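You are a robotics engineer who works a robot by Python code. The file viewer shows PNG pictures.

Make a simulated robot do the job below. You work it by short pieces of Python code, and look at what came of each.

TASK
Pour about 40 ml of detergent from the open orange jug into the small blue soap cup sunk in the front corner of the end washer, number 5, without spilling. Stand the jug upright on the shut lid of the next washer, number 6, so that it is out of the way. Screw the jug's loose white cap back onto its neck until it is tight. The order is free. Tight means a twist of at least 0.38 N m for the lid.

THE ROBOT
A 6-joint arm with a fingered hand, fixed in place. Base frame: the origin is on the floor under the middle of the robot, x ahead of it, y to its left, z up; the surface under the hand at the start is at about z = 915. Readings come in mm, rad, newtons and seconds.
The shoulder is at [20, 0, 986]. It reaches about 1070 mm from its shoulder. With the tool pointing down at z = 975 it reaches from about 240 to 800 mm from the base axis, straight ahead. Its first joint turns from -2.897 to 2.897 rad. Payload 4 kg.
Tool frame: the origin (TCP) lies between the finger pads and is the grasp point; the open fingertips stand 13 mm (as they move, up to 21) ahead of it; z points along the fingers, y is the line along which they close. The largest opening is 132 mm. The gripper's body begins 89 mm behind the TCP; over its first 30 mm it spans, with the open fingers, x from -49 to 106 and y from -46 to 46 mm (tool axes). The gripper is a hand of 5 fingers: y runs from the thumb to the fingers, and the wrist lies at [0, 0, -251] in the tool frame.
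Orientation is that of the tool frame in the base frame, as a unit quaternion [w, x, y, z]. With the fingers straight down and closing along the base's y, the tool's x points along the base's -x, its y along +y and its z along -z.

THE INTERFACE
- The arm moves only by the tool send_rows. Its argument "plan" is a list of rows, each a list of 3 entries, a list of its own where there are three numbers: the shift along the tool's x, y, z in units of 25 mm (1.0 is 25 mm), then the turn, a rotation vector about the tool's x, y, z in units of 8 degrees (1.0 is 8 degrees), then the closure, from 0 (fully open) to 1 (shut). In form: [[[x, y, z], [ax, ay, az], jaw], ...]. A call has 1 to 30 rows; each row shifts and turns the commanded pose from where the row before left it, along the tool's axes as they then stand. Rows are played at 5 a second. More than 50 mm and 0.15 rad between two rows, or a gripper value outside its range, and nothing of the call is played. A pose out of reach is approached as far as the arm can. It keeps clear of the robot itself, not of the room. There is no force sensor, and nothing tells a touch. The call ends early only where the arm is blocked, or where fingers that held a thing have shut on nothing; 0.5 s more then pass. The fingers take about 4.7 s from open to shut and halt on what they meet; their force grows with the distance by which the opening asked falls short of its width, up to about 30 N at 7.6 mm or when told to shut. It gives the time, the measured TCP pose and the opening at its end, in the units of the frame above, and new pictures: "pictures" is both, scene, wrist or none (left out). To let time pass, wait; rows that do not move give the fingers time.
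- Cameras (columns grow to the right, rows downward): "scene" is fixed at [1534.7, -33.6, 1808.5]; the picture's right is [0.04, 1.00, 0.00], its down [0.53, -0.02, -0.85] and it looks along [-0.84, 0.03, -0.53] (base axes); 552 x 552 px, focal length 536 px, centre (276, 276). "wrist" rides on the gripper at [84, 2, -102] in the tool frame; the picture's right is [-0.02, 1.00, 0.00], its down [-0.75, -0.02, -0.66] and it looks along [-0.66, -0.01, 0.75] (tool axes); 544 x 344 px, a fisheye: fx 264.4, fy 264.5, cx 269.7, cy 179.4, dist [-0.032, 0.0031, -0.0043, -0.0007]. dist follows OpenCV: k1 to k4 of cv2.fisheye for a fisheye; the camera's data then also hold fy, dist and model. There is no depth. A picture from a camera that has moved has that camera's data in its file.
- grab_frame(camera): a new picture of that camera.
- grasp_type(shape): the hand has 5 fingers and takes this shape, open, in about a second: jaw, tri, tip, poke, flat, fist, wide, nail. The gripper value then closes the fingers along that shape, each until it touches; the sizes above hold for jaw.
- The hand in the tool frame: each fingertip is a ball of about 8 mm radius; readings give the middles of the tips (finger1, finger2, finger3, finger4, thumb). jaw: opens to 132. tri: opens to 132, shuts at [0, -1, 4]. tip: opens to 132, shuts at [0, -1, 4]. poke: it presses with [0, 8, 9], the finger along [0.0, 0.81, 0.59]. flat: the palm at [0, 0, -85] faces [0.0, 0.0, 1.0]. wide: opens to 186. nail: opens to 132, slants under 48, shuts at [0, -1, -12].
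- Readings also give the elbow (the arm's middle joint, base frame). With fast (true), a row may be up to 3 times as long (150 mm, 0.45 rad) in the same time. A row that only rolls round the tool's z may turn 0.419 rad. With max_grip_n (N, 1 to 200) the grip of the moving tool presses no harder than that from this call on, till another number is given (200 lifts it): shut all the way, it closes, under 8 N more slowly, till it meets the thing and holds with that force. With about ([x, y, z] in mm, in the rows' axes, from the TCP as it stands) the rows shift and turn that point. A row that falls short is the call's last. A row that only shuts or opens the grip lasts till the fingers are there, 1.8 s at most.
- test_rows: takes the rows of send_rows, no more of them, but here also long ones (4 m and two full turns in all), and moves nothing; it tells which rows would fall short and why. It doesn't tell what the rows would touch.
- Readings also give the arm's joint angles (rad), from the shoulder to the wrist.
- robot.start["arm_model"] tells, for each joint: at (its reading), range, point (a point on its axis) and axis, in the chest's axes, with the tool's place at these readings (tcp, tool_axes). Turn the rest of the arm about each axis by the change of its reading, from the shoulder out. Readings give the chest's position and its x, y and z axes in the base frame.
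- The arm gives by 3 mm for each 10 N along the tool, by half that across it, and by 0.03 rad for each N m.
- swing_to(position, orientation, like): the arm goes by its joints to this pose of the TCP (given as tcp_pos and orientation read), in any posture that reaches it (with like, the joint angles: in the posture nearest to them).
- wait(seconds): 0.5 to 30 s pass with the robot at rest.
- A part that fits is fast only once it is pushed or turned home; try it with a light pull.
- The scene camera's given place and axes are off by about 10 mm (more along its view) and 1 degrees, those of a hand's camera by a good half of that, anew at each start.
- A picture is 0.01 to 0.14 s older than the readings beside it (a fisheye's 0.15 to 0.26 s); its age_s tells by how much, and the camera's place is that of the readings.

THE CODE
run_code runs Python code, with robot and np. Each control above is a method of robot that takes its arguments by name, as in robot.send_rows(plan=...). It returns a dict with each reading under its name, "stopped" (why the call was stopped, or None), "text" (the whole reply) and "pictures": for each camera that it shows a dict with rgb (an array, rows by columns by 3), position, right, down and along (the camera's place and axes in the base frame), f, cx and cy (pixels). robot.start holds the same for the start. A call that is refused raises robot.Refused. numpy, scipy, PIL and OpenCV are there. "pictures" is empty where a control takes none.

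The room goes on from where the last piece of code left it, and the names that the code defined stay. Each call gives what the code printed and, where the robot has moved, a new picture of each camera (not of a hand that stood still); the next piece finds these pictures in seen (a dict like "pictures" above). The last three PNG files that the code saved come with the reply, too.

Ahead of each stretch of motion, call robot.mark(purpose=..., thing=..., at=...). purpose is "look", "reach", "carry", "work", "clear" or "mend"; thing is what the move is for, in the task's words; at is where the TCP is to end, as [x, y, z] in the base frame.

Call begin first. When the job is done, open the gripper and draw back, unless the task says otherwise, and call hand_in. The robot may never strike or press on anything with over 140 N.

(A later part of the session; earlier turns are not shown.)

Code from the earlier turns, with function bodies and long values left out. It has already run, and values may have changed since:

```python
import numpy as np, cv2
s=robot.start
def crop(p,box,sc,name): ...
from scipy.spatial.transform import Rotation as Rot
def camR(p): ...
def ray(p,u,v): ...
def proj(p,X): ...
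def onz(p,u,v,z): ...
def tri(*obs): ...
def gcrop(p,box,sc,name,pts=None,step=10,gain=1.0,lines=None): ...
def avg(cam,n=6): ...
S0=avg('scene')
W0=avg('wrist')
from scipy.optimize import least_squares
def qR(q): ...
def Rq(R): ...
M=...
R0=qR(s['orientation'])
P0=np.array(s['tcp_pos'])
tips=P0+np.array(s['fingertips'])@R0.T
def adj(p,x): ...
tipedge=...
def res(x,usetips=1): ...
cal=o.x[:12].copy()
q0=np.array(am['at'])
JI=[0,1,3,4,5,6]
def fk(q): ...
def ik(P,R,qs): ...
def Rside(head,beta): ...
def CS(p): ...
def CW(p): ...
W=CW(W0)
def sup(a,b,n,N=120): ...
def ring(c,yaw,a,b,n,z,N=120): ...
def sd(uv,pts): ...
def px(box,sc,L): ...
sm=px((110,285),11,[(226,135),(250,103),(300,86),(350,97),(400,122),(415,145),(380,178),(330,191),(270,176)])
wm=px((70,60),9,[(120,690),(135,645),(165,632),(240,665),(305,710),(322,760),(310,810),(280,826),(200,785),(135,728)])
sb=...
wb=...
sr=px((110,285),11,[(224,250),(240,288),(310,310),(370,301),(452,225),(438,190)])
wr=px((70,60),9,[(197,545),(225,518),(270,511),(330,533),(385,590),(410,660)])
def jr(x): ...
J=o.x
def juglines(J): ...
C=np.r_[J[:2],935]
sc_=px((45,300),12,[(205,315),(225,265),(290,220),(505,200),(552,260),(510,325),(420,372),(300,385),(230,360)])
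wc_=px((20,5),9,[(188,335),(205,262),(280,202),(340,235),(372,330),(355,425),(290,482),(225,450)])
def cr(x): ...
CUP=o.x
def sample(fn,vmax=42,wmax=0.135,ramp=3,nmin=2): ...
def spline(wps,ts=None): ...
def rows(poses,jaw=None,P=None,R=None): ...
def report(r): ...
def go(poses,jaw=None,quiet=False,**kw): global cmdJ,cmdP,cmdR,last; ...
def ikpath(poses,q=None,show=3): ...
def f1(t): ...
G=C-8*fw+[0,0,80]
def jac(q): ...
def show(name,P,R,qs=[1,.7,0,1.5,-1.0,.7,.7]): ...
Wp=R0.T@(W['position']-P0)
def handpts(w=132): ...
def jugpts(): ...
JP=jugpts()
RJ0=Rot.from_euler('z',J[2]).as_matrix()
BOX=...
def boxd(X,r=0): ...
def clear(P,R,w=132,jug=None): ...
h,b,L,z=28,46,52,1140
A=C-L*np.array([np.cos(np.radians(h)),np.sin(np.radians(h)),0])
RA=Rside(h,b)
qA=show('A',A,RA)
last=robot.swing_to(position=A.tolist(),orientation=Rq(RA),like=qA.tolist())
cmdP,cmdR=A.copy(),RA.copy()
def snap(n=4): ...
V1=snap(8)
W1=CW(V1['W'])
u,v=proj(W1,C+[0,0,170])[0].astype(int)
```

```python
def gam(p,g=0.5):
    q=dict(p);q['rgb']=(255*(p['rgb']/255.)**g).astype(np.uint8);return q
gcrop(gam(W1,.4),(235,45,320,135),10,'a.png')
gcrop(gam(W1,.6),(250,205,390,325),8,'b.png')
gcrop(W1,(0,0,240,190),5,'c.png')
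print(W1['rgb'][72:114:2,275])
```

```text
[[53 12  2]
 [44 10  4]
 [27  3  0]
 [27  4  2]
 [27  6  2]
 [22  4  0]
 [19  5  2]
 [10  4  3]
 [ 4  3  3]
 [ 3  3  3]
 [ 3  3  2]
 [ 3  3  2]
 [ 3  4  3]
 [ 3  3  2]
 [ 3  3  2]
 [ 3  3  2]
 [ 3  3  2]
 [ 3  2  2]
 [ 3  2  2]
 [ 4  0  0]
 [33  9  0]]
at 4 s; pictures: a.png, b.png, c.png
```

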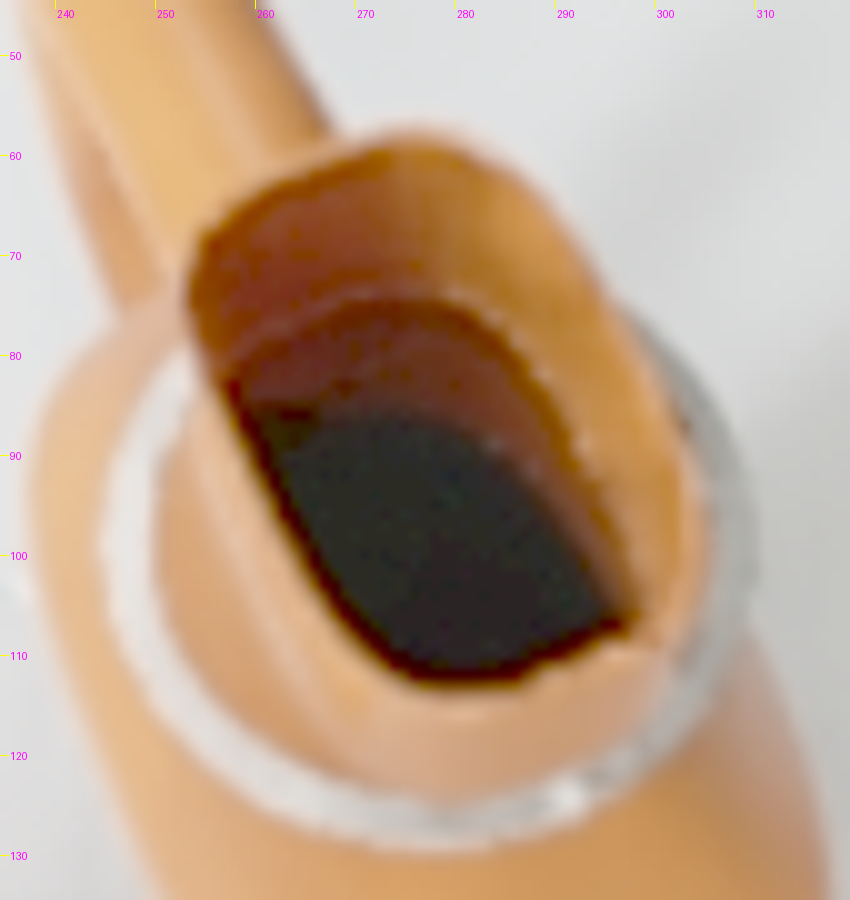

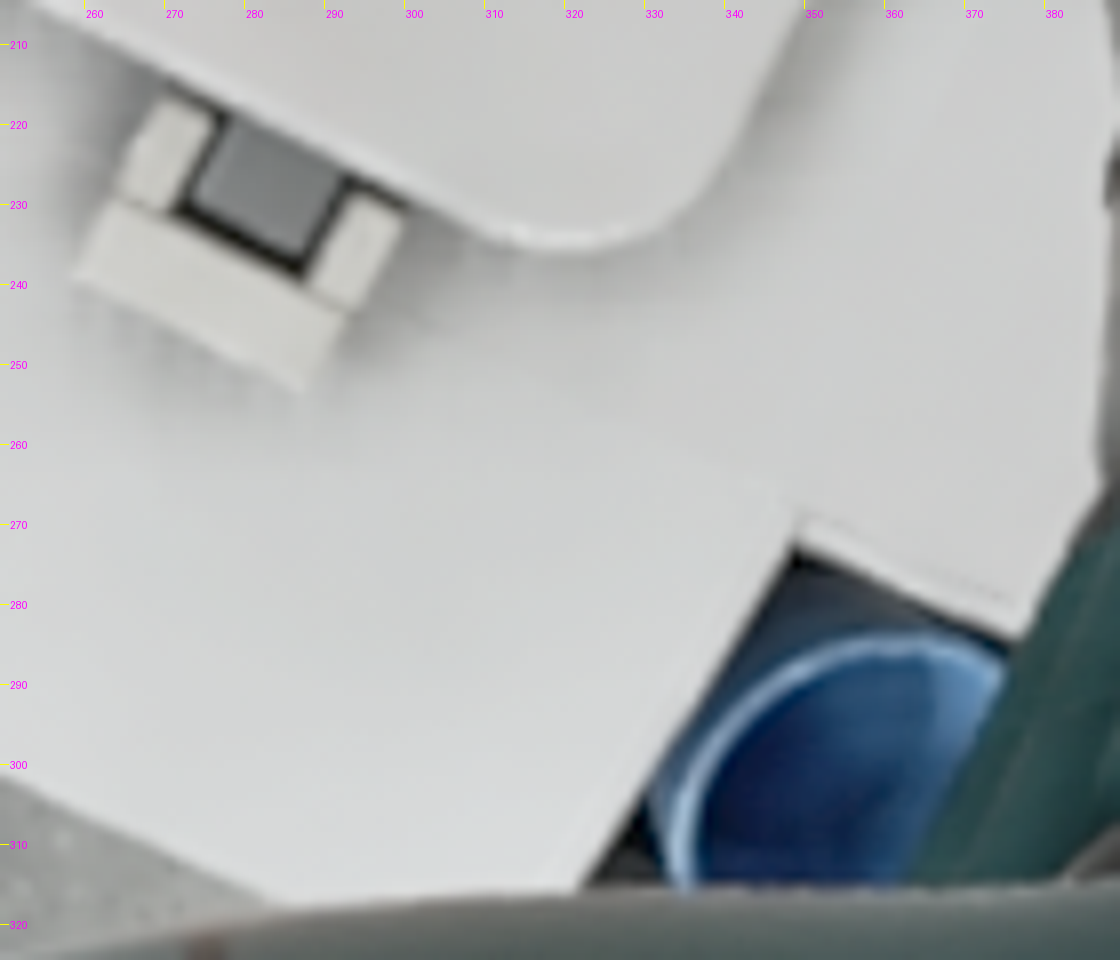

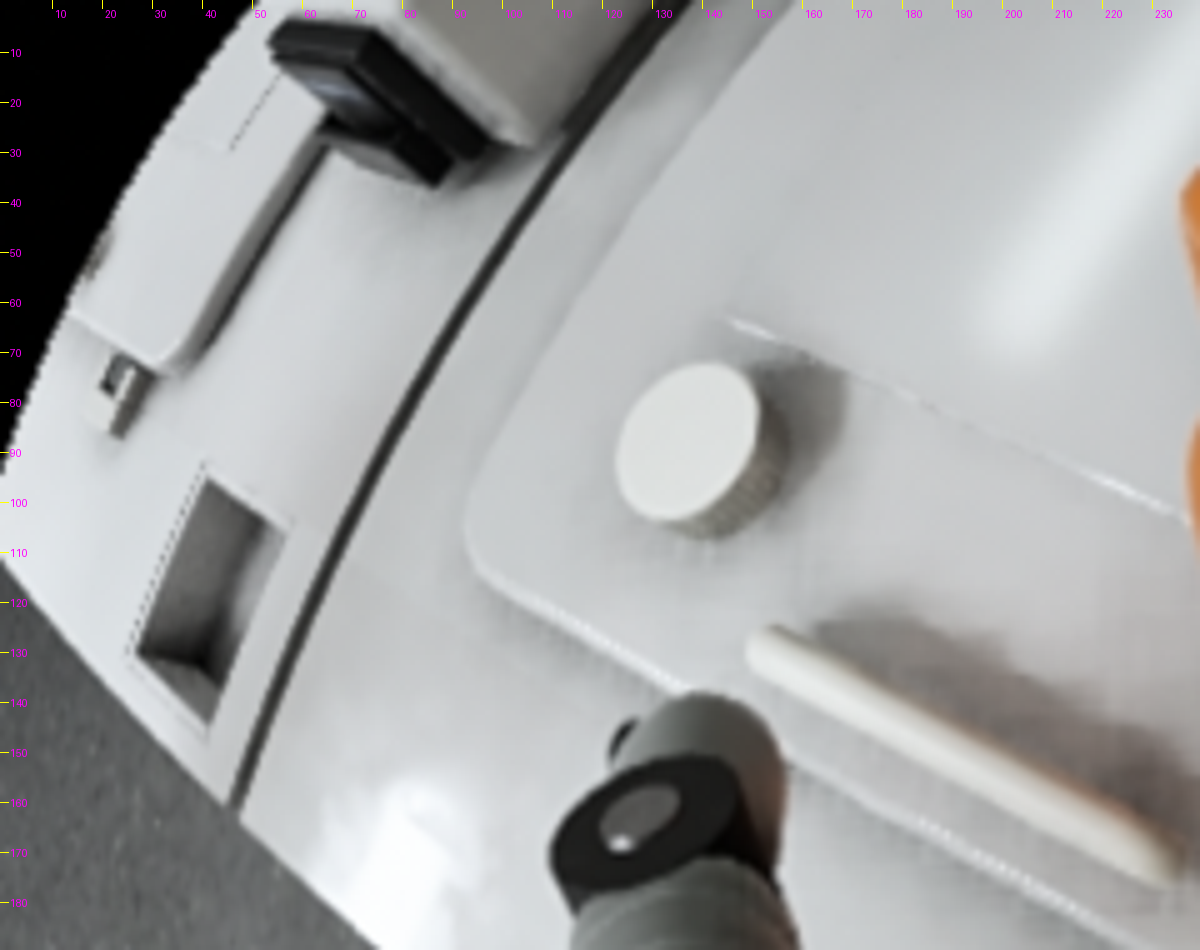

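```python
V0=dict(S=S0,W=W0,r=s)
w1m=px((235,45),10,[(183,310),(200,220),(300,160),(400,126),(500,150),(580,240),(660,400),(690,520),(670,620),(560,682),(450,705),(330,650),(240,480)])
w1r=px((235,45),10,[(97,540),(130,680),(230,790),(420,852),(600,800),(720,680),(760,540),(720,400),(140,385)])
w1b=px((0,0),2.5,[(594,235),(603,290),(630,355),(660,412),(690,431),(730,424),(765,393),(795,355),(798,315),(605,205)])
w1c=px((250,205),8,[(664,840),(690,760),(760,680),(830,642),(900,632),(980,650)])
cap0=px((130,15),5,[(485,275),(507,228),(560,208),(615,225),(635,275),(612,322),(560,345),(508,325)])
cap1=px((0,0),5,[(615,460),(635,405),(675,370),(715,362),(752,385),(758,430),(725,495),(670,522),(630,502)])
capS=px((160,295),5,[(309,218),(325,192),(358,183),(395,195),(406,215),(392,238),(355,247),(322,238)])
PT={k:{'S':M[k][0],0:M[k][1]} for k in M if k not in('mouth','cap')}
PT['recC'][1]=(348.5,271.5);PT['pan5'][1]=(143,62)
PT['latchA']={0:(93,39),1:(287,253.5)};PT['latchB']={0:(110,32),1:(258.3,238.5)}
PT['rec6a']={0:(403,23.3),1:(41,94.7)};PT['rec6b']={0:(361.5,15),1:(56.3,106)}
PT['rec6c']={'S':(334.2,307.3),1:(26.5,130)};PT['rec6d']={'S':(305.3,308.2),1:(41.5,144.5)}
PT['pan5b']={'S':(103.5,422),1:(374.5,38.5)}
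keys=list(PT)
def cams(x): return {'S':adj(S0,x[:6]),0:adj(W0,x[6:12]),1:adj(adj(V1['W'],x[6:12]),x[14:20])}
cc=cams(np.r_[cal,0,0,np.zeros(6)])
X0=np.array([tri(*[(cc[c],*uv) for c,uv in PT[k].items()])[0] for k in keys])
def res2(x):
    cc=cams(x);Jx=x[20:31];cu=x[31:35];ca=x[35:39];X=x[39:].reshape(-1,3);r=[]
    for k,P in zip(keys,X):
        sg=2.0 if k[:3] in('con','box') else 0.7
        for c,uv in PT[k].items(): r+=list((proj(cc[c],P)[0]-uv)/sg)
        if k[:3] in('cor','rec'): r.append((P[2]-x[12])/1)
        if k in('h5','h6a','pan5','pan5b'): r.append((P[2]-x[13])/2)
    r+=list((proj(cc['S'],tips[4])[0]-(215,216.8))/0.8)+list((proj(cc['S'],tips[3])[0]-(282,223))/1.0)
    for i,L in tipedge.items():
        for u,v in L:
            o,d=ray(cc[0],u,v); r.append((np.linalg.norm(np.cross(tips[i]-o,d))-(8 if i<4 else 9.5))/1.5)
    r+=list(x[:3]/[7,7,12])+list(x[3:6]/0.012)+list(x[6:9]/[6,6,8])+list(x[9:12]/0.008)+list(x[14:17]/.7)+list(x[17:20]/.002)
    c=Jx[:2];yaw=Jx[2];a,b,n,ma,mb,zt,rr,zr=Jx[3:]
    body=np.r_[ring(c,yaw,a,b,n,x[13]+3),ring(c,yaw,a,b,n,1042)];mo=ring(c,yaw,ma,mb,n,zt);ri=np.r_[ring(c,0,rr,rr,2,zr-1),ring(c,0,rr,rr,2,zr+1)]
    cup=ring(cu[:2],0,cu[3],cu[3],2,cu[2]);cap=ring(ca[:2],0,ca[3],ca[3],2,ca[2])
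    for G_,obs in((body,(sb,wb,w1b)),(mo,(sm,wm,w1m)),(ri,(sr,wr,w1r)),(cup,(sc_,wc_,w1c)),(cap,(capS,cap0,cap1))):
        for c,ob in zip(('S',0,1),obs): r+=list(sd(proj(cc[c],G_),ob)/0.7)
    return np.array(r)
x0=np.r_[cal,914,935,np.zeros(6),J,CUP,478,-99,958,24,X0.ravel()]
def lsq(f,x0,steps,**kw):
    def jf(x):
        f0=f(x);Jm=np.zeros((len(f0),len(x)))
        for i in range(len(x)):
            y=x.copy();y[i]+=steps[i];Jm[:,i]=(f(y)-f0)/steps[i]
        return Jm
    return least_squares(f,x0,jac=jf,x_scale='jac',max_nfev=25,**kw)
o=lsq(res2,x0,np.full(len(x0),1e-5));x2=o.x
print(o.cost,x2[:20]);print('jug',x2[20:31],np.degrees(x2[22]));print('cup',x2[31:35],'cap',x2[35:39])
for k,P in zip(keys,x2[39:].reshape(-1,3)): print('  ',k,P)
cal=x2[:12].copy();J=x2[20:31];CUP=x2[31:35];CAP=x2[35:39];ZL=x2[13];cc=cams(x2)
C=np.r_[J[:2],ZL];RJ0=Rot.from_euler('z',J[2]).as_matrix()
for u,v in [(261,85.3),(270,85.5),(278,86),(284,89.5),(289,95),(294,103)]:
    o_,d=ray(cc[1],u,v);t=np.arange(200,420,.2);X=(o_+t[:,None]*d-C)@RJ0
    k=np.argmax((np.abs(X[:,0]/(J[3]-1.5))**J[5]+np.abs(X[:,1]/(J[4]-1.2))**J[5])>1);print(X[k])
Wp=R0.T@(cc[0]['position']-P0);WR=R0.T@camR(cc[0]);print(Wp)
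```

```text
40.48314862526089 [ -9.186   2.93   11.539  -0.001   0.013   0.011  -4.481   6.933   6.664  -0.014  -0.006   0.003 916.847 937.138   0.337  -0.609  -0.292  -0.
   0.001  -0.005]
jug [ 503.368 -303.32     0.868   44.296   30.513    2.954   20.636   13.831 1106.381   24.191 1081.716] 49.741128134072945
cup [ 346.209 -519.64   922.171   37.414] cap [ 478.775 -100.041  959.973   24.149]
   corner5 [ 282.723 -592.855  916.783]
   recA [ 305.872 -561.357  916.49 ]
   recB [ 306.36  -478.89   916.784]
   recC [ 387.621 -479.288  916.654]
   h5 [ 438.628 -155.446  935.68 ]
   h6a [440.08  389.291 936.017]
   pan5 [519.959 -67.381 938.218]
   con5a [ 901.846   49.095 1075.024]
   con5b [ 976.889   51.923 1073.982]
   box6b [ 982.738   76.633 1099.428]
   box6a [ 610.967   77.149 1099.28 ]
   box5a [ 612.85  -455.094 1100.467]
   latchA [ 377.105 -384.909  932.328]
   latchB [ 376.399 -343.423  927.841]
   rec6a [388.383 184.288 916.836]
   rec6b [386.87  103.477 917.138]
   rec6c [307.306 185.083 916.969]
   rec6d [307.71  103.712 917.125]
   pan5b [ 716.184 -364.731  936.168]
[42.827 -0.5   72.83 ]
[ 42.164 -10.139  64.698]
[ 39.075 -18.096  62.832]
[ 34.087 -23.085  59.333]
[ 27.518 -26.391  54.971]
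[ 18.039 -28.548  50.832]
[  76.897   -2.501 -101.945]
at 4 s; pictures: none, as the robot has not moved
```

```python
B1=[(261,85.3),(270,85.5),(278,86),(284,89.5),(289,95),(294,103)]
B2=px((235,45),10,[(230,360),(310,310),(400,292),(480,305),(545,385),(600,490),(640,590)])
for nm,B,hs in(('dark',B1,(50,60,70,80,90,100,115,130,140)),('line',B2,(130,140,145,150,155))):
  for h in hs:
    X=np.array([(onz(cc[1],u,v,ZL+h)-C)@RJ0 for u,v in B]);print(nm,h,X[:,:2].round().tolist(),np.hypot(X[:,0],X[:,1]).round(1),((np.abs(X[:,0]/J[3])**3+np.abs(X[:,1]/J[4])**3)**(1/3)).round(2))
ps=[robot.grab_frame(camera='wrist')['pictures']['wrist']['rgb'].astype(float) for i in range(16)]
m=np.mean(ps,0);q=dict(cc[1]);q['rgb']=np.clip(m*8,0,255).astype(np.uint8)
gcrop(q,(245,55,310,120),14,'a.png')
gcrop(q,(245,55,310,120),14,'b.png',lines=[proj(q,ring(J[:2],J[2],J[3]-1.5,J[4]-1.2,3,ZL+h)) for h in (40,60,80)]+[proj(q,ring(J[:2],J[2],19.6,13,3,ZL+h)) for h in (169,143)])
```

```text
dark 50 [[52.0, -3.0], [48.0, -12.0], [44.0, -20.0], [37.0, -25.0], [29.0, -27.0], [18.0, -29.0]] [52.2 49.4 48.4 44.9 40.  34. ] [1.18 1.1  1.08 1.04 1.   0.97]
dark 60 [[48.0, -2.0], [44.0, -11.0], [40.0, -19.0], [34.0, -23.0], [26.0, -25.0], [15.0, -27.0]] [48.1 45.3 44.2 40.9 36.3 30.8] [1.08 1.01 0.99 0.96 0.92 0.89]
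dark 70 [[44.0, -1.0], [40.0, -9.0], [36.0, -17.0], [30.0, -21.0], [23.0, -23.0], [13.0, -25.0]] [44.  41.2 40.1 36.9 32.6 27.7] [0.99 0.92 0.9  0.87 0.84 0.82]
dark 80 [[40.0, 0.0], [36.0, -8.0], [33.0, -15.0], [27.0, -19.0], [19.0, -21.0], [10.0, -23.0]] [39.9 37.1 36.  33.  28.9 24.6] [0.9  0.83 0.8  0.78 0.76 0.75]
dark 90 [[36.0, 1.0], [32.0, -6.0], [29.0, -13.0], [23.0, -17.0], [16.0, -19.0], [7.0, -21.0]] [35.9 32.9 31.8 29.  25.3 21.7] [0.81 0.74 0.71 0.69 0.68 0.68]
dark 100 [[32.0, 3.0], [28.0, -5.0], [25.0, -12.0], [20.0, -15.0], [13.0, -17.0], [4.0, -19.0]] [31.9 28.9 27.7 25.1 21.8 19. ] [0.72 0.64 0.62 0.6  0.6  0.61]
dark 115 [[26.0, 4.0], [23.0, -3.0], [19.0, -9.0], [14.0, -13.0], [8.0, -14.0], [-0.0, -15.0]] [26.1 22.7 21.5 19.2 16.6 15.5] [0.58 0.51 0.48 0.47 0.48 0.51]
dark 130 [[20.0, 6.0], [17.0, -1.0], [14.0, -6.0], [9.0, -10.0], [3.0, -11.0], [-4.0, -12.0]] [20.5 16.7 15.3 13.4 12.  13.2] [0.46 0.38 0.34 0.34 0.38 0.41]
dark 140 [[16.0, 7.0], [13.0, 1.0], [10.0, -5.0], [6.0, -8.0], [0.0, -10.0], [-7.0, -10.0]] [17.1 12.8 11.2  9.7  9.5 12.7] [0.38 0.29 0.25 0.27 0.31 0.35]
line 130 [[25.0, 7.0], [27.0, -1.0], [25.0, -8.0], [22.0, -14.0], [13.0, -16.0], [3.0, -16.0], [-6.0, -16.0]] [25.8 26.5 26.6 25.7 20.4 16.4 16.7] [0.57 0.6  0.59 0.59 0.55 0.53 0.51]
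line 140 [[21.0, 8.0], [22.0, 1.0], [21.0, -6.0], [18.0, -12.0], [9.0, -14.0], [-0.0, -14.0], [-9.0, -13.0]] [22.  22.2 21.9 21.1 16.4 13.9 16.1] [0.49 0.5  0.49 0.49 0.46 0.45 0.45]
line 145 [[18.0, 8.0], [20.0, 1.0], [19.0, -5.0], [15.0, -11.0], [7.0, -12.0], [-2.0, -13.0], [-10.0, -12.0]] [20.2 20.  19.5 18.7 14.5 12.9 16. ] [0.45 0.45 0.43 0.44 0.42 0.42 0.43]
line 150 [[16.0, 9.0], [18.0, 2.0], [17.0, -5.0], [13.0, -10.0], [6.0, -11.0], [-3.0, -12.0], [-12.0, -11.0]] [18.5 17.9 17.2 16.4 12.6 12.2 16.1] [0.42 0.4  0.38 0.39 0.38 0.38 0.41]
line 155 [[14.0, 10.0], [16.0, 3.0], [14.0, -4.0], [11.0, -8.0], [4.0, -10.0], [-5.0, -11.0], [-13.0, -10.0]] [17.  15.8 14.9 14.2 10.9 11.7 16.4] [0.4  0.35 0.33 0.34 0.34 0.35 0.39]
at 4 s; pictures: a.png, b.png
```

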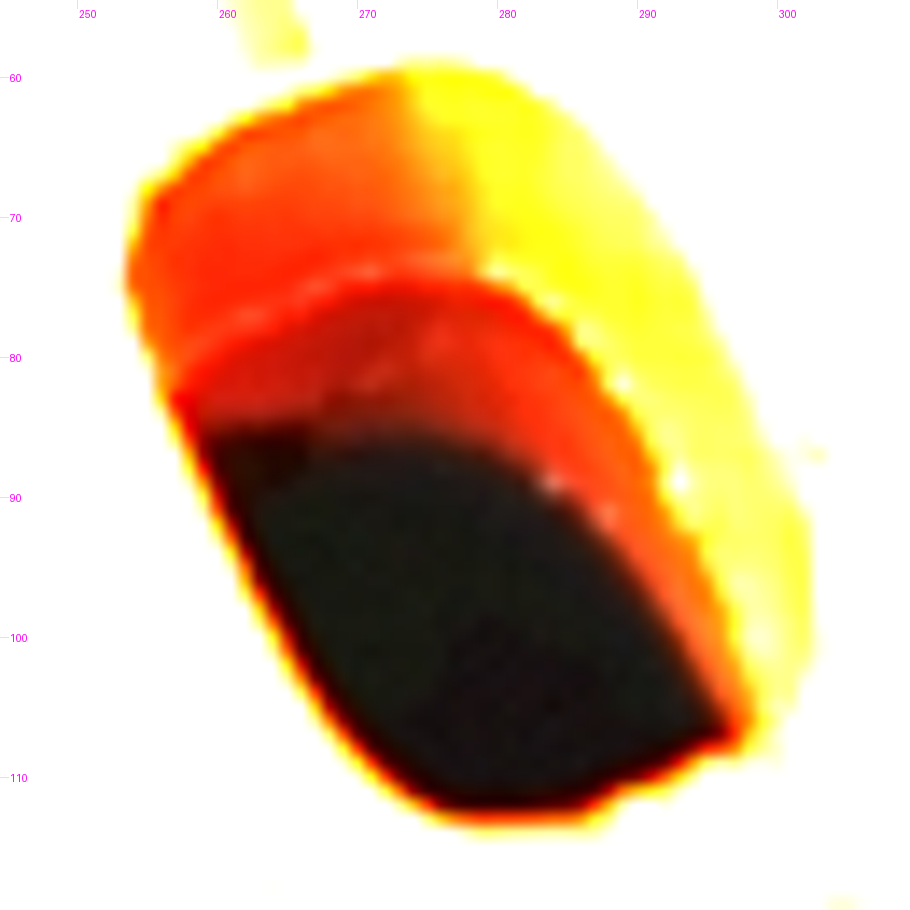

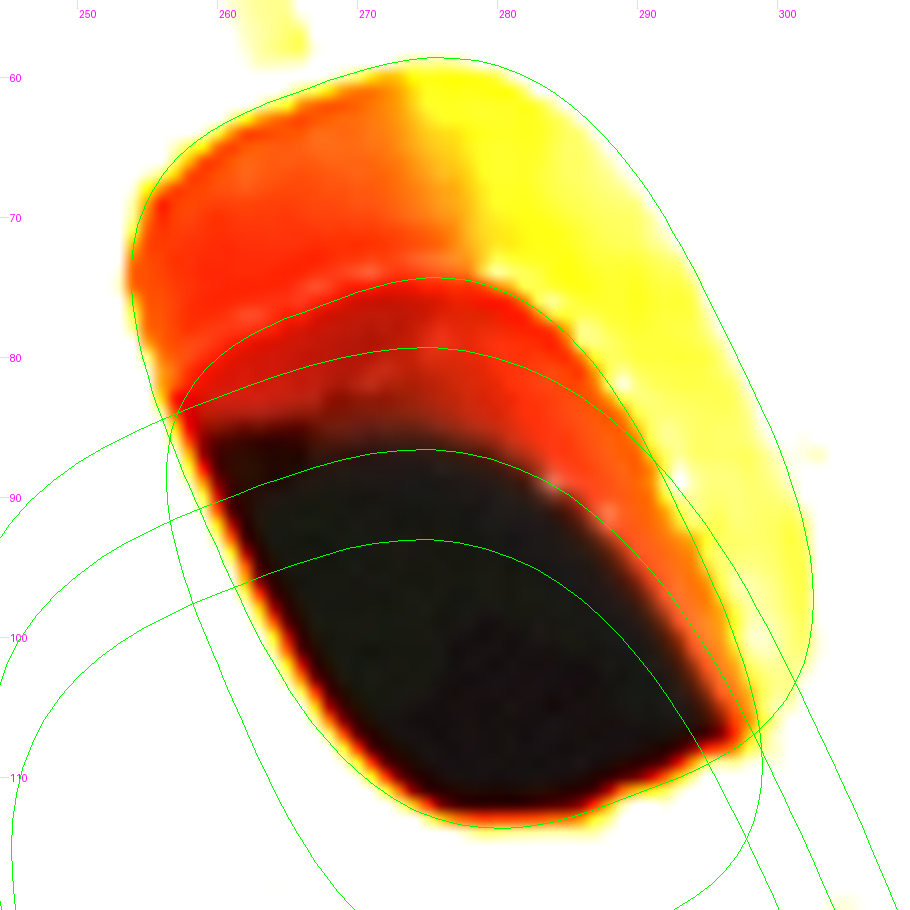

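```python
hd=np.degrees(J[2]);fw=RJ0[:,0];HJ=J[8]-ZL
RG_=Rside(hd,39);G=C-9*fw+[0,0,89]
def f2(t):
    return cmdP+(G-cmdP)*np.array([1-(1-t)**1.5,1-(1-t)**1.5,t]),Rside(28+(hd-28)*t,46+(39-46)*t)
ps=sample(f2,vmax=20,wmax=.08);ikpath(ps,show=1)
print([clear(p,r,jug=(C,RJ0))[1][1] for p,r in ps],clear(*ps[-1]))
print(robot.test_rows(plan=rows(ps))['text'])
# interior model
uu=np.arange(2.5,HJ,1.5);kk=np.interp(uu,[0,4,104,112,120,135,143,170],[.92,1,1,.96,.88,.6,.465,.465])
g=np.mgrid[-44:44:1.5,-30:30:1.5].reshape(2,-1).T+.75
VOX=np.vstack([np.c_[g[m],np.full(m.sum(),u)] for u,k in zip(uu,kk) for m in [np.abs(g[:,0]/(J[3]*k-1))**3+np.abs(g[:,1]/(J[4]*k-1))**3<1]])
VOX+=np.random.default_rng(0).uniform(-.75,.75,VOX.shape);dv=1.5**3/1000
RIM=np.c_[sup(19.6,13,3),np.full(121,HJ)]
def capac(RJ):
    up=RJ[2];zl=(RIM@up).min();return (VOX@up<zl).sum()*dv
print('V at 55,60,65',[(VOX[:,2]<h).sum()*dv for h in(55,60,65)],len(VOX)*dv)
def RJpour(head,psi,phi):
    h=np.radians(head);ax=np.array([-np.sin(h),np.cos(h),0])
    return Rot.from_rotvec(ax*np.radians(phi)).as_matrix()@Rot.from_euler('z',head-90+psi,degrees=True).as_matrix()
for psi in(0,18): print(psi,[(ph,round(capac(RJpour(80,psi,ph)))) for ph in(60,70,75,78,80,82,84,86,88,90)])
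tJ=RG_.T@(C-G);rJ=RG_.T@RJ0   # jug in tool frame
def toolfor(RJ,local,world):
    Cj=world-RJ@local;R=RJ@rJ.T;return Cj-R@tJ,R
def wcam(P,R,base=None):
    q=dict(W0 if base is None else base);q['position']=P+R@Wp;q['right'],q['down'],q['along']=(R@WR).T;return q
for n,(head,psi,hz) in zip('abc',((80,10,968),(80,20,960),(60,15,962))):
    RJ=RJpour(head,psi,84);lip=RIM[np.argmin(RIM@RJ[2])];dh=np.array([np.cos(np.radians(head)),np.sin(np.radians(head)),0])
    Lw=np.r_[CUP[:2],hz]-8*dh;P,R=toolfor(RJ,lip,Lw);show(n,P,R,[1.4,.8,0,1.9,-1,0,-.8]);print(lip,clear(P,R,60),boxd(P+R@tJ+JP@RJ.T))
    q=wcam(P,R);gcrop(q,(0,0,600,344),1.6,n+'.png',step=50,lines=[proj(q,L) for L in(ring(CUP[:2],0,37,37,2,922),ring(CUP[:2],0,27,27,2,872),ring(CUP[:2],0,30,30,2,888),P+R@tJ+RIM@RJ.T,Lw+np.outer(np.linspace(0,1,10),[0,0,-90]))])
```

```text
0 [ 462. -326. 1135.] [ 1.12  0.37  0.    1.6  -1.23  0.74  1.02] 0.0 wristz [1326. 1315.]
1 [ 467. -324. 1125.] [ 1.11  0.4   0.    1.6  -1.24  0.73  0.98] 0.0 wristz [1314. 1302.]
2 [ 474. -321. 1109.] [ 1.1   0.43  0.    1.6  -1.25  0.72  0.94] 0.0 wristz [1295. 1284.]
3 [ 480. -318. 1093.] [ 1.09  0.48  0.    1.59 -1.27  0.72  0.89] 0.0 wristz [1277. 1265.]
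4 [ 486. -315. 1077.] [ 1.08  0.52  0.    1.58 -1.29  0.72  0.85] 0.0 wristz [1257. 1245.]
5 [ 491. -313. 1060.] [ 1.07  0.57  0.    1.57 -1.32  0.72  0.82] 0.0 wristz [1237. 1225.]
6 [ 495. -311. 1043.] [ 1.07  0.62  0.    1.55 -1.35  0.72  0.78] 0.0 wristz [1216. 1205.]
7 [ 497. -310. 1032.] [ 1.06  0.65  0.    1.53 -1.37  0.73  0.76] 0.0 wristz [1201. 1191.]
8 [ 498. -310. 1026.] [ 1.06  0.67  0.    1.52 -1.38  0.74  0.75] 0.0 wristz [1193. 1184.]
[60.0, 54.0, 48.0, 40.0, 35.0, 33.0, 34.0, 31.0, 27.0] [(45.0, 'h5')]
every row is in reach
fingertips at the last pose, as now bent (base frame): [[571.0, -338.0, 1050.0], [561.0, -349.0, 1032.0], [552.0, -361.0, 1014.0], [542.0, -372.0, 996.0], [441.0, -259.0, 1024.0]]
V at 55,60,65 [np.float64(240.75225), np.float64(263.381625), np.float64(286.22362499999997)] 599.27175
0 [(60, 562), (70, 504), (75, 441), (78, 384), (80, 343), (82, 302), (84, 261), (86, 220), (88, 179), (90, 140)]
18 [(60, 552), (70, 486), (75, 416), (78, 359), (80, 319), (82, 278), (84, 237), (86, 196), (88, 157), (90, 121)]
a [ 314. -605.  975.] [ 1.42  0.64  0.    2.21 -0.89 -0.83 -0.89] 0.0 det -1.15
[ 10.034  12.391 169.242] [(10.0, 'deck')] (29.0, 'deck')
b [ 314. -605.  970.] [ 1.36  0.56  0.    2.18 -0.63 -0.68 -0.75] 0.0 det -1.48
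[ 12.907  11.622 169.242] [(7.0, 'deck')] (19.0, 'deck')
c [ 287. -589.  970.] [ 1.06  0.51  0.    2.32  0.24 -0.98  0.15] 0.0 det -0.75
[ 11.937  11.937 169.242] [(7.0, 'deck')] (20.0, 'deck')
at 4 s; pictures: scene, wrist, a.png, b.png, c.png
```

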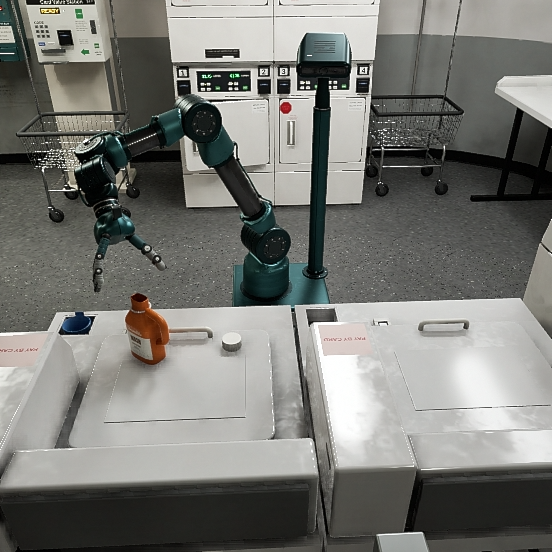

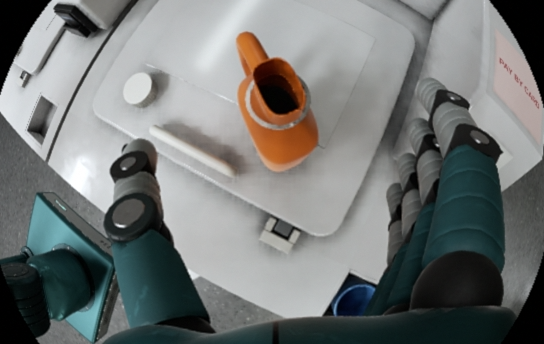

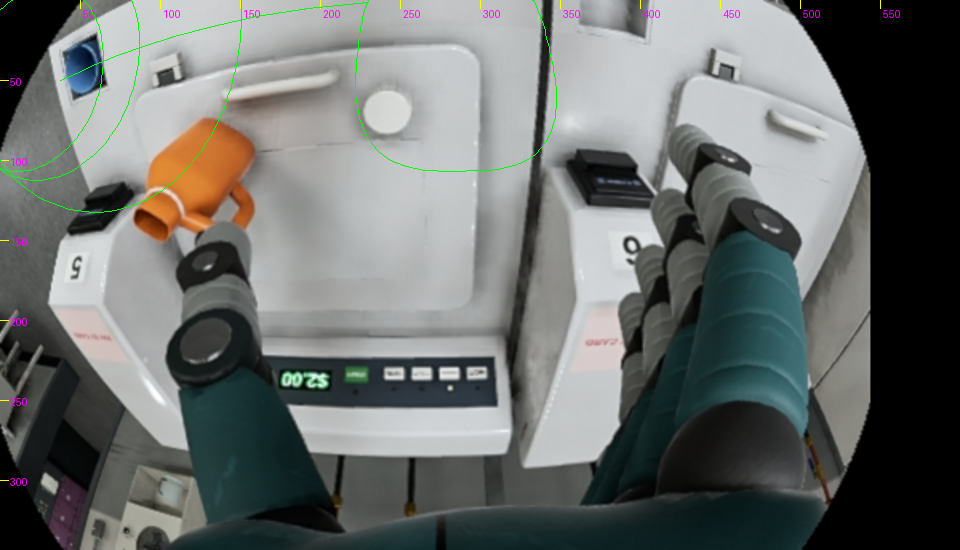

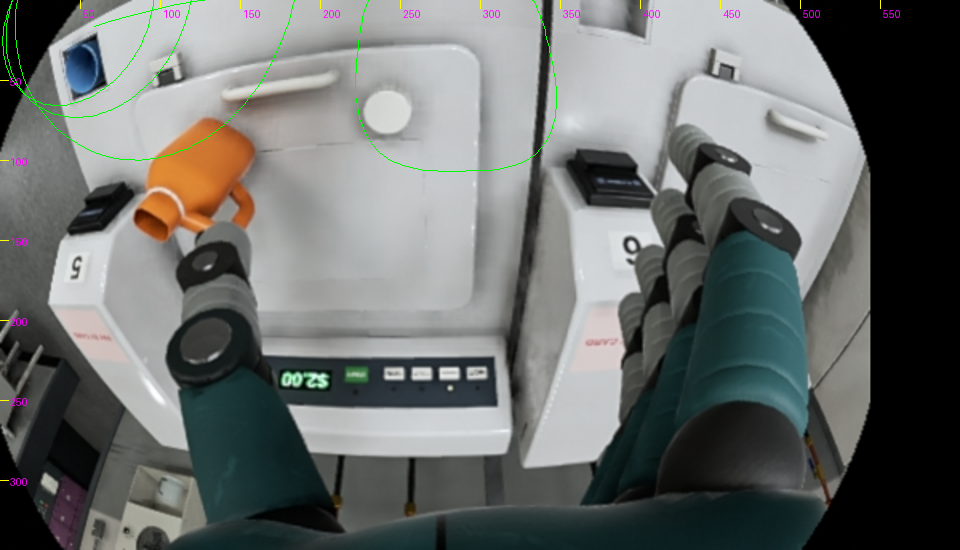

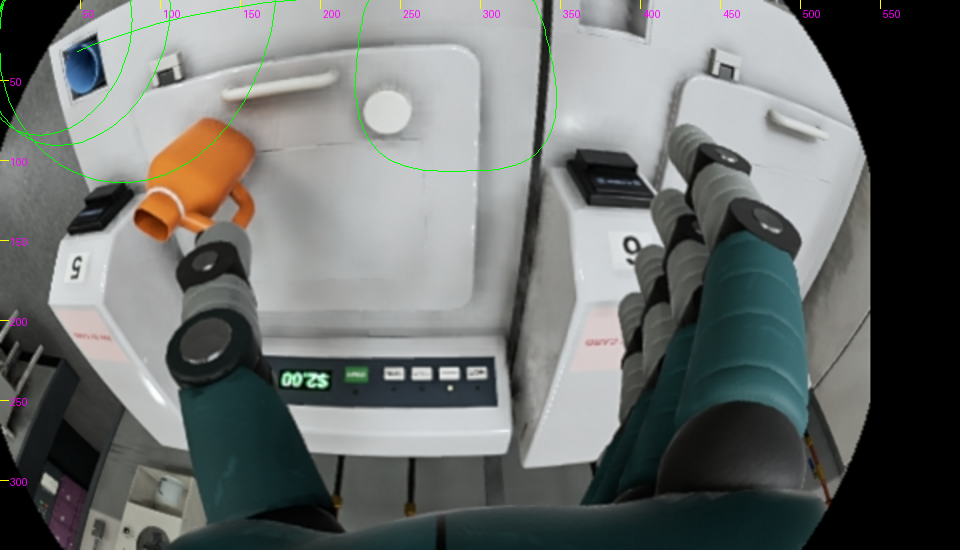

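```python
RG_=Rside(hd,37.5);G=C-7*fw+[0,0,89]
def f2(t):
    return cmdP+(G-cmdP)*np.array([1-(1-t)**1.5,1-(1-t)**1.5,t]),Rside(28+(hd-28)*t,46+(37.5-46)*t)
ps=sample(f2,vmax=20,wmax=.08)
print(robot.test_rows(plan=rows(ps))['text'])
r=go(ps,jaw=np.linspace(0.03,0.28,len(ps)),pictures='wrist');print(r['fingertips'])
Wg=CW(r['pictures']['wrist']);gcrop(Wg,(0,0,544,344),2,'a.png',lines=[proj(Wg,L) for L in juglines(J)],step=20)
if np.linalg.norm(np.array(r['tcp_pos'])-G)<3 and not r['stopped']:
    r=go([(G,RG_)],jaw=1.0,max_grip_n=30);print(r['fingertips'])
```

```text
every row is in reach
fingertips at the last pose, as now bent (base frame): [[572.0, -337.0, 1051.0], [563.0, -348.0, 1033.0], [553.0, -359.0, 1014.0], [544.0, -370.0, 995.0], [442.0, -258.0, 1024.0]]
t 6.7 stop None P [ 499.2 -307.8 1026. ] dP [ 0.4  0.9 -0.1] dR(tool) [-0.002 -0.003  0.003] w 95.0 q [1.063, 0.672, 0.0, 1.527, -1.391, 0.719, 0.752]
[[34.6, 53.0, 5.5], [11.9, 53.9, 5.2], [-12.3, 54.4, 4.5], [-34.9, 54.1, 5.2], [0.4, -56.6, 2.8]]
t 9.4 stop None P [ 499.2 -307.8 1026. ] dP [ 0.4  0.9 -0.1] dR(tool) [-0.001 -0.007 -0.001] w 50.9 q [1.063, 0.67, 0.0, 1.529, -1.389, 0.719, 0.749]
[[34.9, 29.6, 4.5], [11.9, 34.6, 4.7], [-11.7, 34.0, 4.8], [-35.1, 31.8, 5.1], [-0.9, -35.7, 3.5]]
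at 9 s; pictures: scene, wrist, a.png
```

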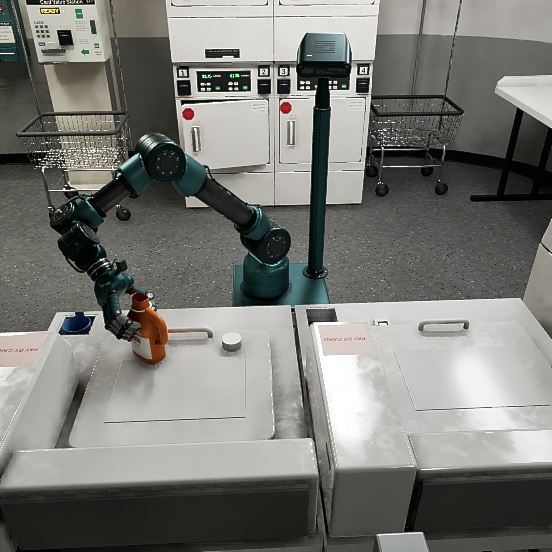

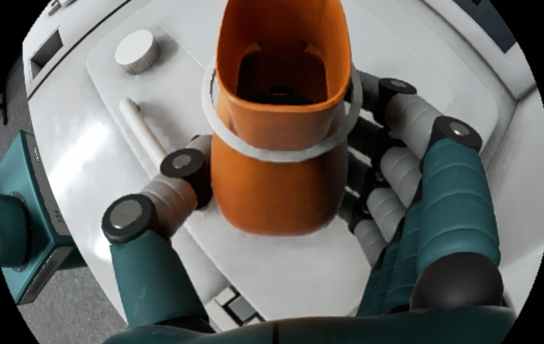

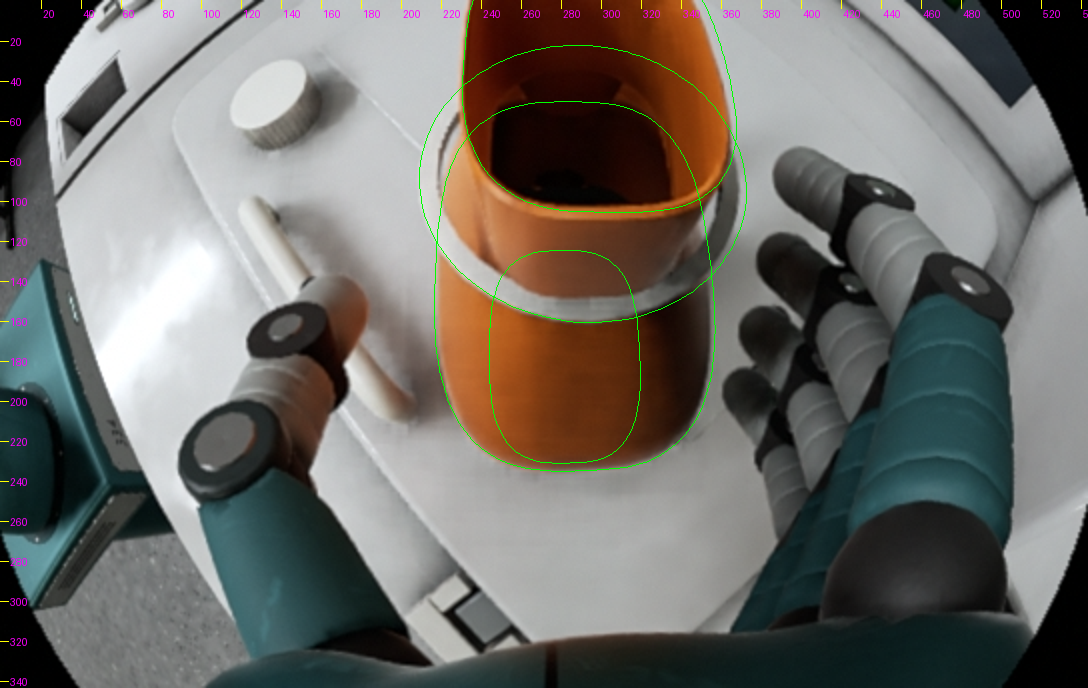

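```python
V2=snap(4)
WT=wcam(np.zeros(3),np.eye(3),V2['W'])  # camera in tool frame
def onx(p,u,v,x):
    o,d=ray(p,u,v);return o+d*(x-o[0])/d[0]
print('thumb',onx(WT,126,213,11),onx(WT,183,160,10),'open',onx(WT,128,213,11),onx(WT,127,163,10))
print('f1',onx(WT,455,128,44),onx(WT,397,85,43))
def handpts(w=132):
    h=w/2+9;P=[]
    def chain(pts,r):
        for a,b in zip(pts,pts[1:]):
            for t in np.linspace(0,1,4): P.append([*(np.array(a)*(1-t)+np.array(b)*t),r])
    for x in(35,12,-12,-35): chain([(x,h,5),(x,np.interp(w,[50,132],[48,70]),-9),(x,np.interp(w,[50,95,132],[60,64,60]),-38),(x,34,-85)],9)
    chain([(0,-h-1,3),(0,-np.interp(w,[50,132],[46,72]),-8),(0,-np.interp(w,[50,95,132],[59,65,59]),-40),(0,-34,-85)],11.5)
    for x in(-35,0,35):
        for y in(-31,0,31): P+= [[x,y,-102,16],[x,y,-125,16]]
    P+=[[65,0,-105,18],[90,0,-105,22],[0,0,-170,38],[0,0,-210,45],[0,0,-251,62]]
    return np.array(P,float)
Pg=np.array(last['tcp_pos']);Rg=qR(last['orientation'])
tJ=Rg.T@(C-Pg);rJ=Rg.T@RJ0
def pourpose(head,psi,phi,hz,short=8):
    RJ=RJpour(head,psi,phi);RJ8=RJpour(head,psi,84);lip=RIM[np.argmin(RIM@RJ8[2])]*[.6,1,1];dh=np.array([np.cos(np.radians(head)),np.sin(np.radians(head)),0])
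    return toolfor(RJ,lip,np.r_[CUP[:2],hz]-short*dh)
for head in(40,50,60,70,80,90,100,110):
    for psi in(12,):
        P,R=pourpose(head,psi,83,962);show((head,psi),P,R,[1.4,.8,0,1.9,-1,0,-.8]);print('    ',clear(P,R,52),boxd(P+R@tJ+JP@(R@rJ).T))
gcrop(WT,(180,0,400,250),4,'a.png',lines=[proj(WT,tJ+((L-C)@RJ0)@rJ.T) for L in juglines(J)])
```

```text
scene noise 1.0787034710056536
wrist noise 4.121336060409666
thumb [ 11.    -58.196 -45.781] [ 10.    -42.832 -13.632] open [ 11.    -57.266 -45.742] [ 10.    -72.599 -13.866]
f1 [ 44.     52.922 -43.463] [ 43.     46.304 -10.072]
(40, 12) [ 272. -570.  966.] [ 0.75  0.64  0.    2.33  1.09 -0.7   1.09] 0.0 det -1.12
     [(7.0, 'deck')] (18.0, 'deck')
(50, 12) [ 281. -582.  966.] [ 0.87  0.59  0.    2.33  0.82 -0.92  0.8 ] 0.0 det -0.8
     [(1.0, 'deck')] (18.0, 'deck')
(60, 12) [ 293. -593.  966.] [ 1.08  0.54  0.    2.31  0.18 -1.03  0.15] 0.0 det -0.66
     [(-3.0, 'deck')] (19.0, 'deck')
(70, 12) [ 307. -601.  966.] [ 1.29  0.58  0.    2.27 -0.51 -0.96 -0.54] 0.0 det -0.85
     [(-5.0, 'deck')] (21.0, 'deck')
(80, 12) [ 321. -606.  966.] [ 1.4   0.64  0.    2.19 -0.84 -0.78 -0.85] 0.0 det -1.29
     [(-7.0, 'deck')] (21.0, 'deck')
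(90, 12) [ 337. -609.  966.] [ 1.46  0.69  0.    2.09 -0.99 -0.58 -0.97] 0.0 det -1.79
     [(-7.0, 'deck')] (21.0, 'deck')
(100, 12) [ 353. -609.  966.] [ 1.49  0.75  0.    1.97 -1.09 -0.38 -1.01] 0.0 det -2.27
     [(-7.0, 'deck')] (21.0, 'deck')
(110, 12) [ 368. -607.  966.] [ 1.5   0.8   0.    1.82 -1.17 -0.19 -1.01] 0.0 det -2.65
     [(-7.0, 'deck')] (18.0, 'deck')
at 9 s; pictures: a.png
```

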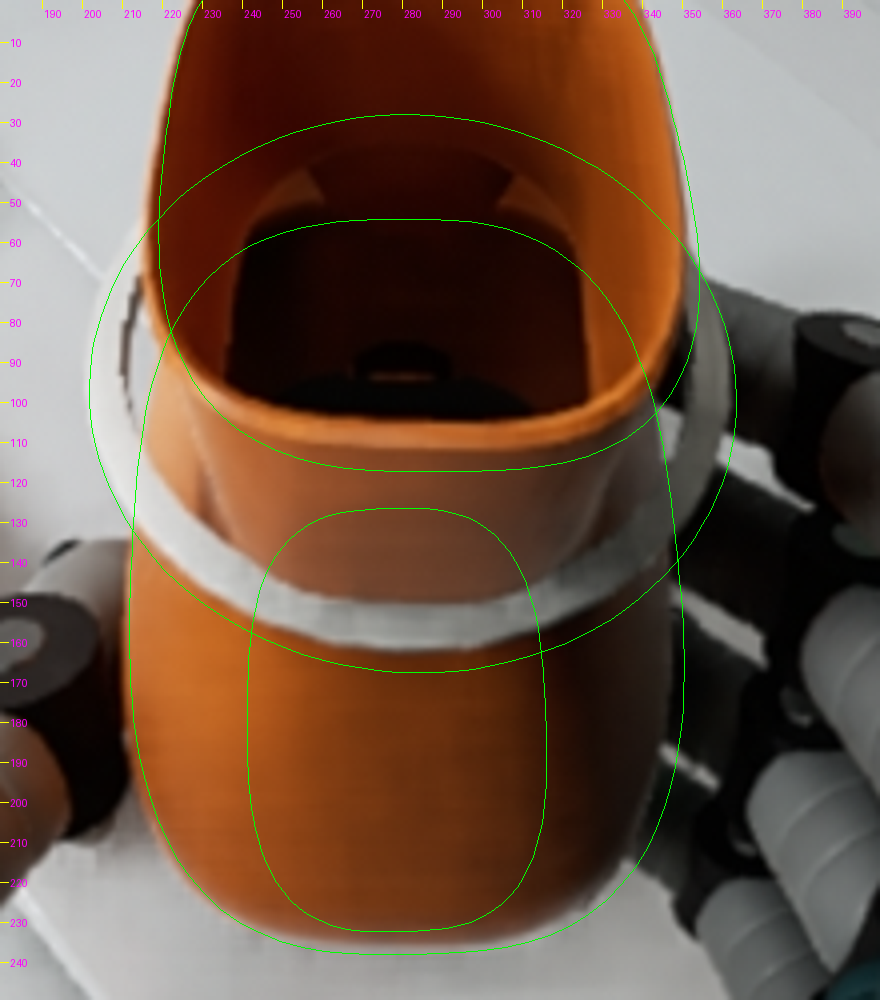

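```python
o_,d=ray(WT,280,92);t=np.arange(100,300,.2);X=(o_+t[:,None]*d-tJ)@rJ;print('level',X[np.argmax(X[:,0]>J[3]-1.3+.5)])
print('tab',onx(cc['S'],78.5,311,309),onx(cc['S'],74,311,309))
BOX['tab']=([305,-534,0],[313,-506,938]);BOX['cup']=([308,-558,0],[384,-482,923]);BOX['deck']=([282,-595,0],[1000,790,917]);BOX['lid5']=([408,-432,0],[840,0,937])
HEAD,PSI=35,12
def sm_(t,a=0,b=1):
    t=np.clip((t-a)/(b-a),0,1);return t*t*(3-2*t)
def bez(Ps,t):
    Ps=[np.array(p,float) for p in Ps]
    while len(Ps)>1: Ps=[a*(1-t)+b*t for a,b in zip(Ps,Ps[1:])]
    return Ps[0]
Pe,Re=pourpose(HEAD,PSI,68,975)
Rs=cmdR.copy();Ps=cmdP.copy()
dR0=Rot.from_matrix((RJ0@rJ.T).T@Rs).as_rotvec()
def f3(t):
    head=(hd+90-PSI)+(HEAD-(hd+90-PSI))*sm_(t,0.02,.85)
    R=RJpour(head,PSI,68*sm_(t,.42,1.15)/sm_(1,.42,1.15))@rJ.T@Rot.from_rotvec(dR0*(1-sm_(t,0,.3))).as_matrix()
    return bez([Ps,Ps+[0,0,75],[400,-450,1075],Pe+[-10,-15,95],Pe],t),R
ps=sample(f3,vmax=26,wmax=.10,ramp=4);print(len(ps));ikpath(ps,show=2)
def armclear(q):
    pts=fk(q)[2];X=np.vstack([a+(b-a)*np.linspace(0,1,8)[:,None] for a,b in zip(pts[1:4],pts[2:5])]);return boxd(X,60)
q=np.array(last['joint angles'])
for p,r in ps:
    q,_=ik(p,r,q);print(clear(p,r,52),boxd(p+r@tJ+JP@(r@rJ).T),armclear(q),round(np.degrees(np.arccos(min(1,(r@rJ)[2,2])))))
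print(robot.test_rows(plan=rows(ps))['text'])
for ph,hz in((75,968),(80,962),(84,960),(88,958)):
    p,r=pourpose(HEAD,PSI,ph,hz);q=show(ph,p,r,q);print(clear(p,r,52),boxd(p+r@tJ+JP@(r@rJ).T),armclear(q))
```

```text
level [43.506 -1.337 63.549]
tab [ 309.    -520.796  935.301] [ 309.    -532.834  935.8  ]
28
0 [ 499. -309. 1033.] [ 1.07  0.67  0.    1.51 -1.41  0.72  0.78] 0.0 wristz [1193. 1185.]
2 [ 488. -323. 1057.] [ 1.1   0.62  0.    1.52 -1.4   0.7   0.83] 0.0 wristz [1218. 1210.]
4 [ 468. -350. 1069.] [ 1.17  0.53  0.    1.64 -1.28  0.63  0.81] 0.0 wristz [1236. 1223.]
6 [ 447. -376. 1072.] [ 1.23  0.45  0.    1.76 -1.16  0.54  0.8 ] 0.0 wristz [1246. 1226.]
8 [ 425. -402. 1072.] [ 1.27  0.39  0.    1.86 -1.05  0.44  0.81] 0.0 wristz [1252. 1226.]
10 [ 402. -428. 1069.] [ 1.31  0.33  0.    1.95 -0.93  0.33  0.83] 0.0 wristz [1256. 1223.]
12 [ 379. -454. 1064.] [ 1.31  0.27  0.    2.04 -0.77  0.21  0.84] 0.0 wristz [1261. 1220.]
14 [ 357. -478. 1057.] [ 1.27  0.22  0.    2.11 -0.57  0.08  0.85] 0.0 wristz [1264. 1216.]
16 [ 335. -501. 1048.] [ 1.19  0.19  0.    2.16 -0.33 -0.04  0.88] 0.0 wristz [1263. 1207.]
18 [ 315. -521. 1037.] [ 1.09  0.19  0.    2.19 -0.07 -0.14  0.91] 0.0 wristz [1254. 1194.]
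20 [ 297. -539. 1024.] [ 0.99  0.24  0.    2.21  0.19 -0.23  0.94] 0.0 wristz [1235. 1172.]
22 [ 281. -554. 1006.] [ 0.92  0.31  0.    2.23  0.42 -0.33  0.94] 0.0 wristz [1204. 1140.]
24 [ 270. -562.  983.] [ 0.85  0.42  0.    2.27  0.63 -0.46  0.97] 0.0 wristz [1158. 1097.]
26 [ 268. -563.  963.] [ 0.8   0.51  0.    2.29  0.8  -0.54  1.05] 0.0 wristz [1117. 1062.]
27 [ 269. -562.  958.] [ 0.78  0.54  0.    2.3   0.84 -0.55  1.07] 0.0 wristz [1107. 1054.]
[(54.0, 'box5')] (6.0, 'lid5') (113.0, 'box5') 0
[(51.0, 'box5')] (18.0, 'lid5') (124.0, 'box5') 0
[(46.0, 'box5')] (27.0, 'h5') (145.0, 'box5') 0
[(45.0, 'box5')] (31.0, 'h5') (169.0, 'box5') 0
[(45.0, 'box5')] (38.0, 'h5') (190.0, 'box5') 0
[(46.0, 'box5')] (45.0, 'lid5') (209.0, 'box5') 0
[(46.0, 'box5')] (46.0, 'lid5') (211.0, 'deck') 0
[(50.0, 'box5')] (46.0, 'lid5') (211.0, 'deck') 0
[(57.0, 'box5')] (46.0, 'lid5') (211.0, 'deck') 0
[(69.0, 'box5')] (43.0, 'box5') (211.0, 'deck') 0
[(84.0, 'box5')] (38.0, 'box5') (211.0, 'deck') 1
[(99.0, 'box5')] (39.0, 'lid5') (211.0, 'deck') 2
[(99.0, 'tab')] (36.0, 'lid5') (211.0, 'deck') 4
[(91.0, 'tab')] (41.0, 'lid5') (211.0, 'deck') 7
[(87.0, 'tab')] (37.0, 'tab') (211.0, 'deck') 10
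[(85.0, 'tab')] (34.0, 'tab') (211.0, 'deck') 14
[(84.0, 'tab')] (25.0, 'tab') (211.0, 'deck') 18
[(84.0, 'tab')] (12.0, 'tab') (211.0, 'deck') 22
[(73.0, 'tab')] (6.0, 'tab') (211.0, 'deck') 27
[(62.0, 'tab')] (15.0, 'cup') (211.0, 'deck') 32
[(51.0, 'tab')] (16.0, 'deck') (200.0, 'deck') 37
[(40.0, 'tab')] (12.0, 'deck') (185.0, 'deck') 43
[(28.0, 'tab')] (20.0, 'deck') (167.0, 'deck') 48
[(17.0, 'tab')] (24.0, 'deck') (146.0, 'deck') 54
[(12.0, 'tab')] (21.0, 'deck') (123.0, 'deck') 59
[(6.0, 'deck')] (14.0, 'deck') (102.0, 'deck') 64
[(-3.0, 'deck')] (9.0, 'deck') (87.0, 'deck') 67
[(-7.0, 'deck')] (6.0, 'deck') (78.0, 'deck') 68
every row is in reach
fingertips at the last pose, as now bent (base frame): [[298.0, -580.0, 990.0], [275.0, -581.0, 989.0], [252.0, -579.0, 984.0], [229.0, -578.0, 979.0], [276.0, -552.0, 925.0]]
75 [ 268. -563.  961.] [ 0.74  0.59  0.    2.31  0.99 -0.57  1.11] 0.0 det -1.35
[(-3.0, 'deck')] (9.0, 'deck') (64.0, 'deck')
80 [ 267. -563.  962.] [ 0.72  0.64  0.    2.31  1.1  -0.58  1.15] 0.0 det -1.31
[(1.0, 'deck')] (10.0, 'deck') (53.0, 'deck')
84 [ 268. -563.  966.] [ 0.7   0.67  0.    2.31  1.18 -0.58  1.17] 0.0 det -1.29
[(3.0, 'deck')] (14.0, 'deck') (46.0, 'deck')
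88 [ 268. -563.  970.] [ 0.68  0.7   0.    2.31  1.26 -0.58  1.19] 0.0 det -1.28
[(6.0, 'deck')] (14.0, 'tab') (39.0, 'deck')
at 9 s; pictures: scene, wrist
```

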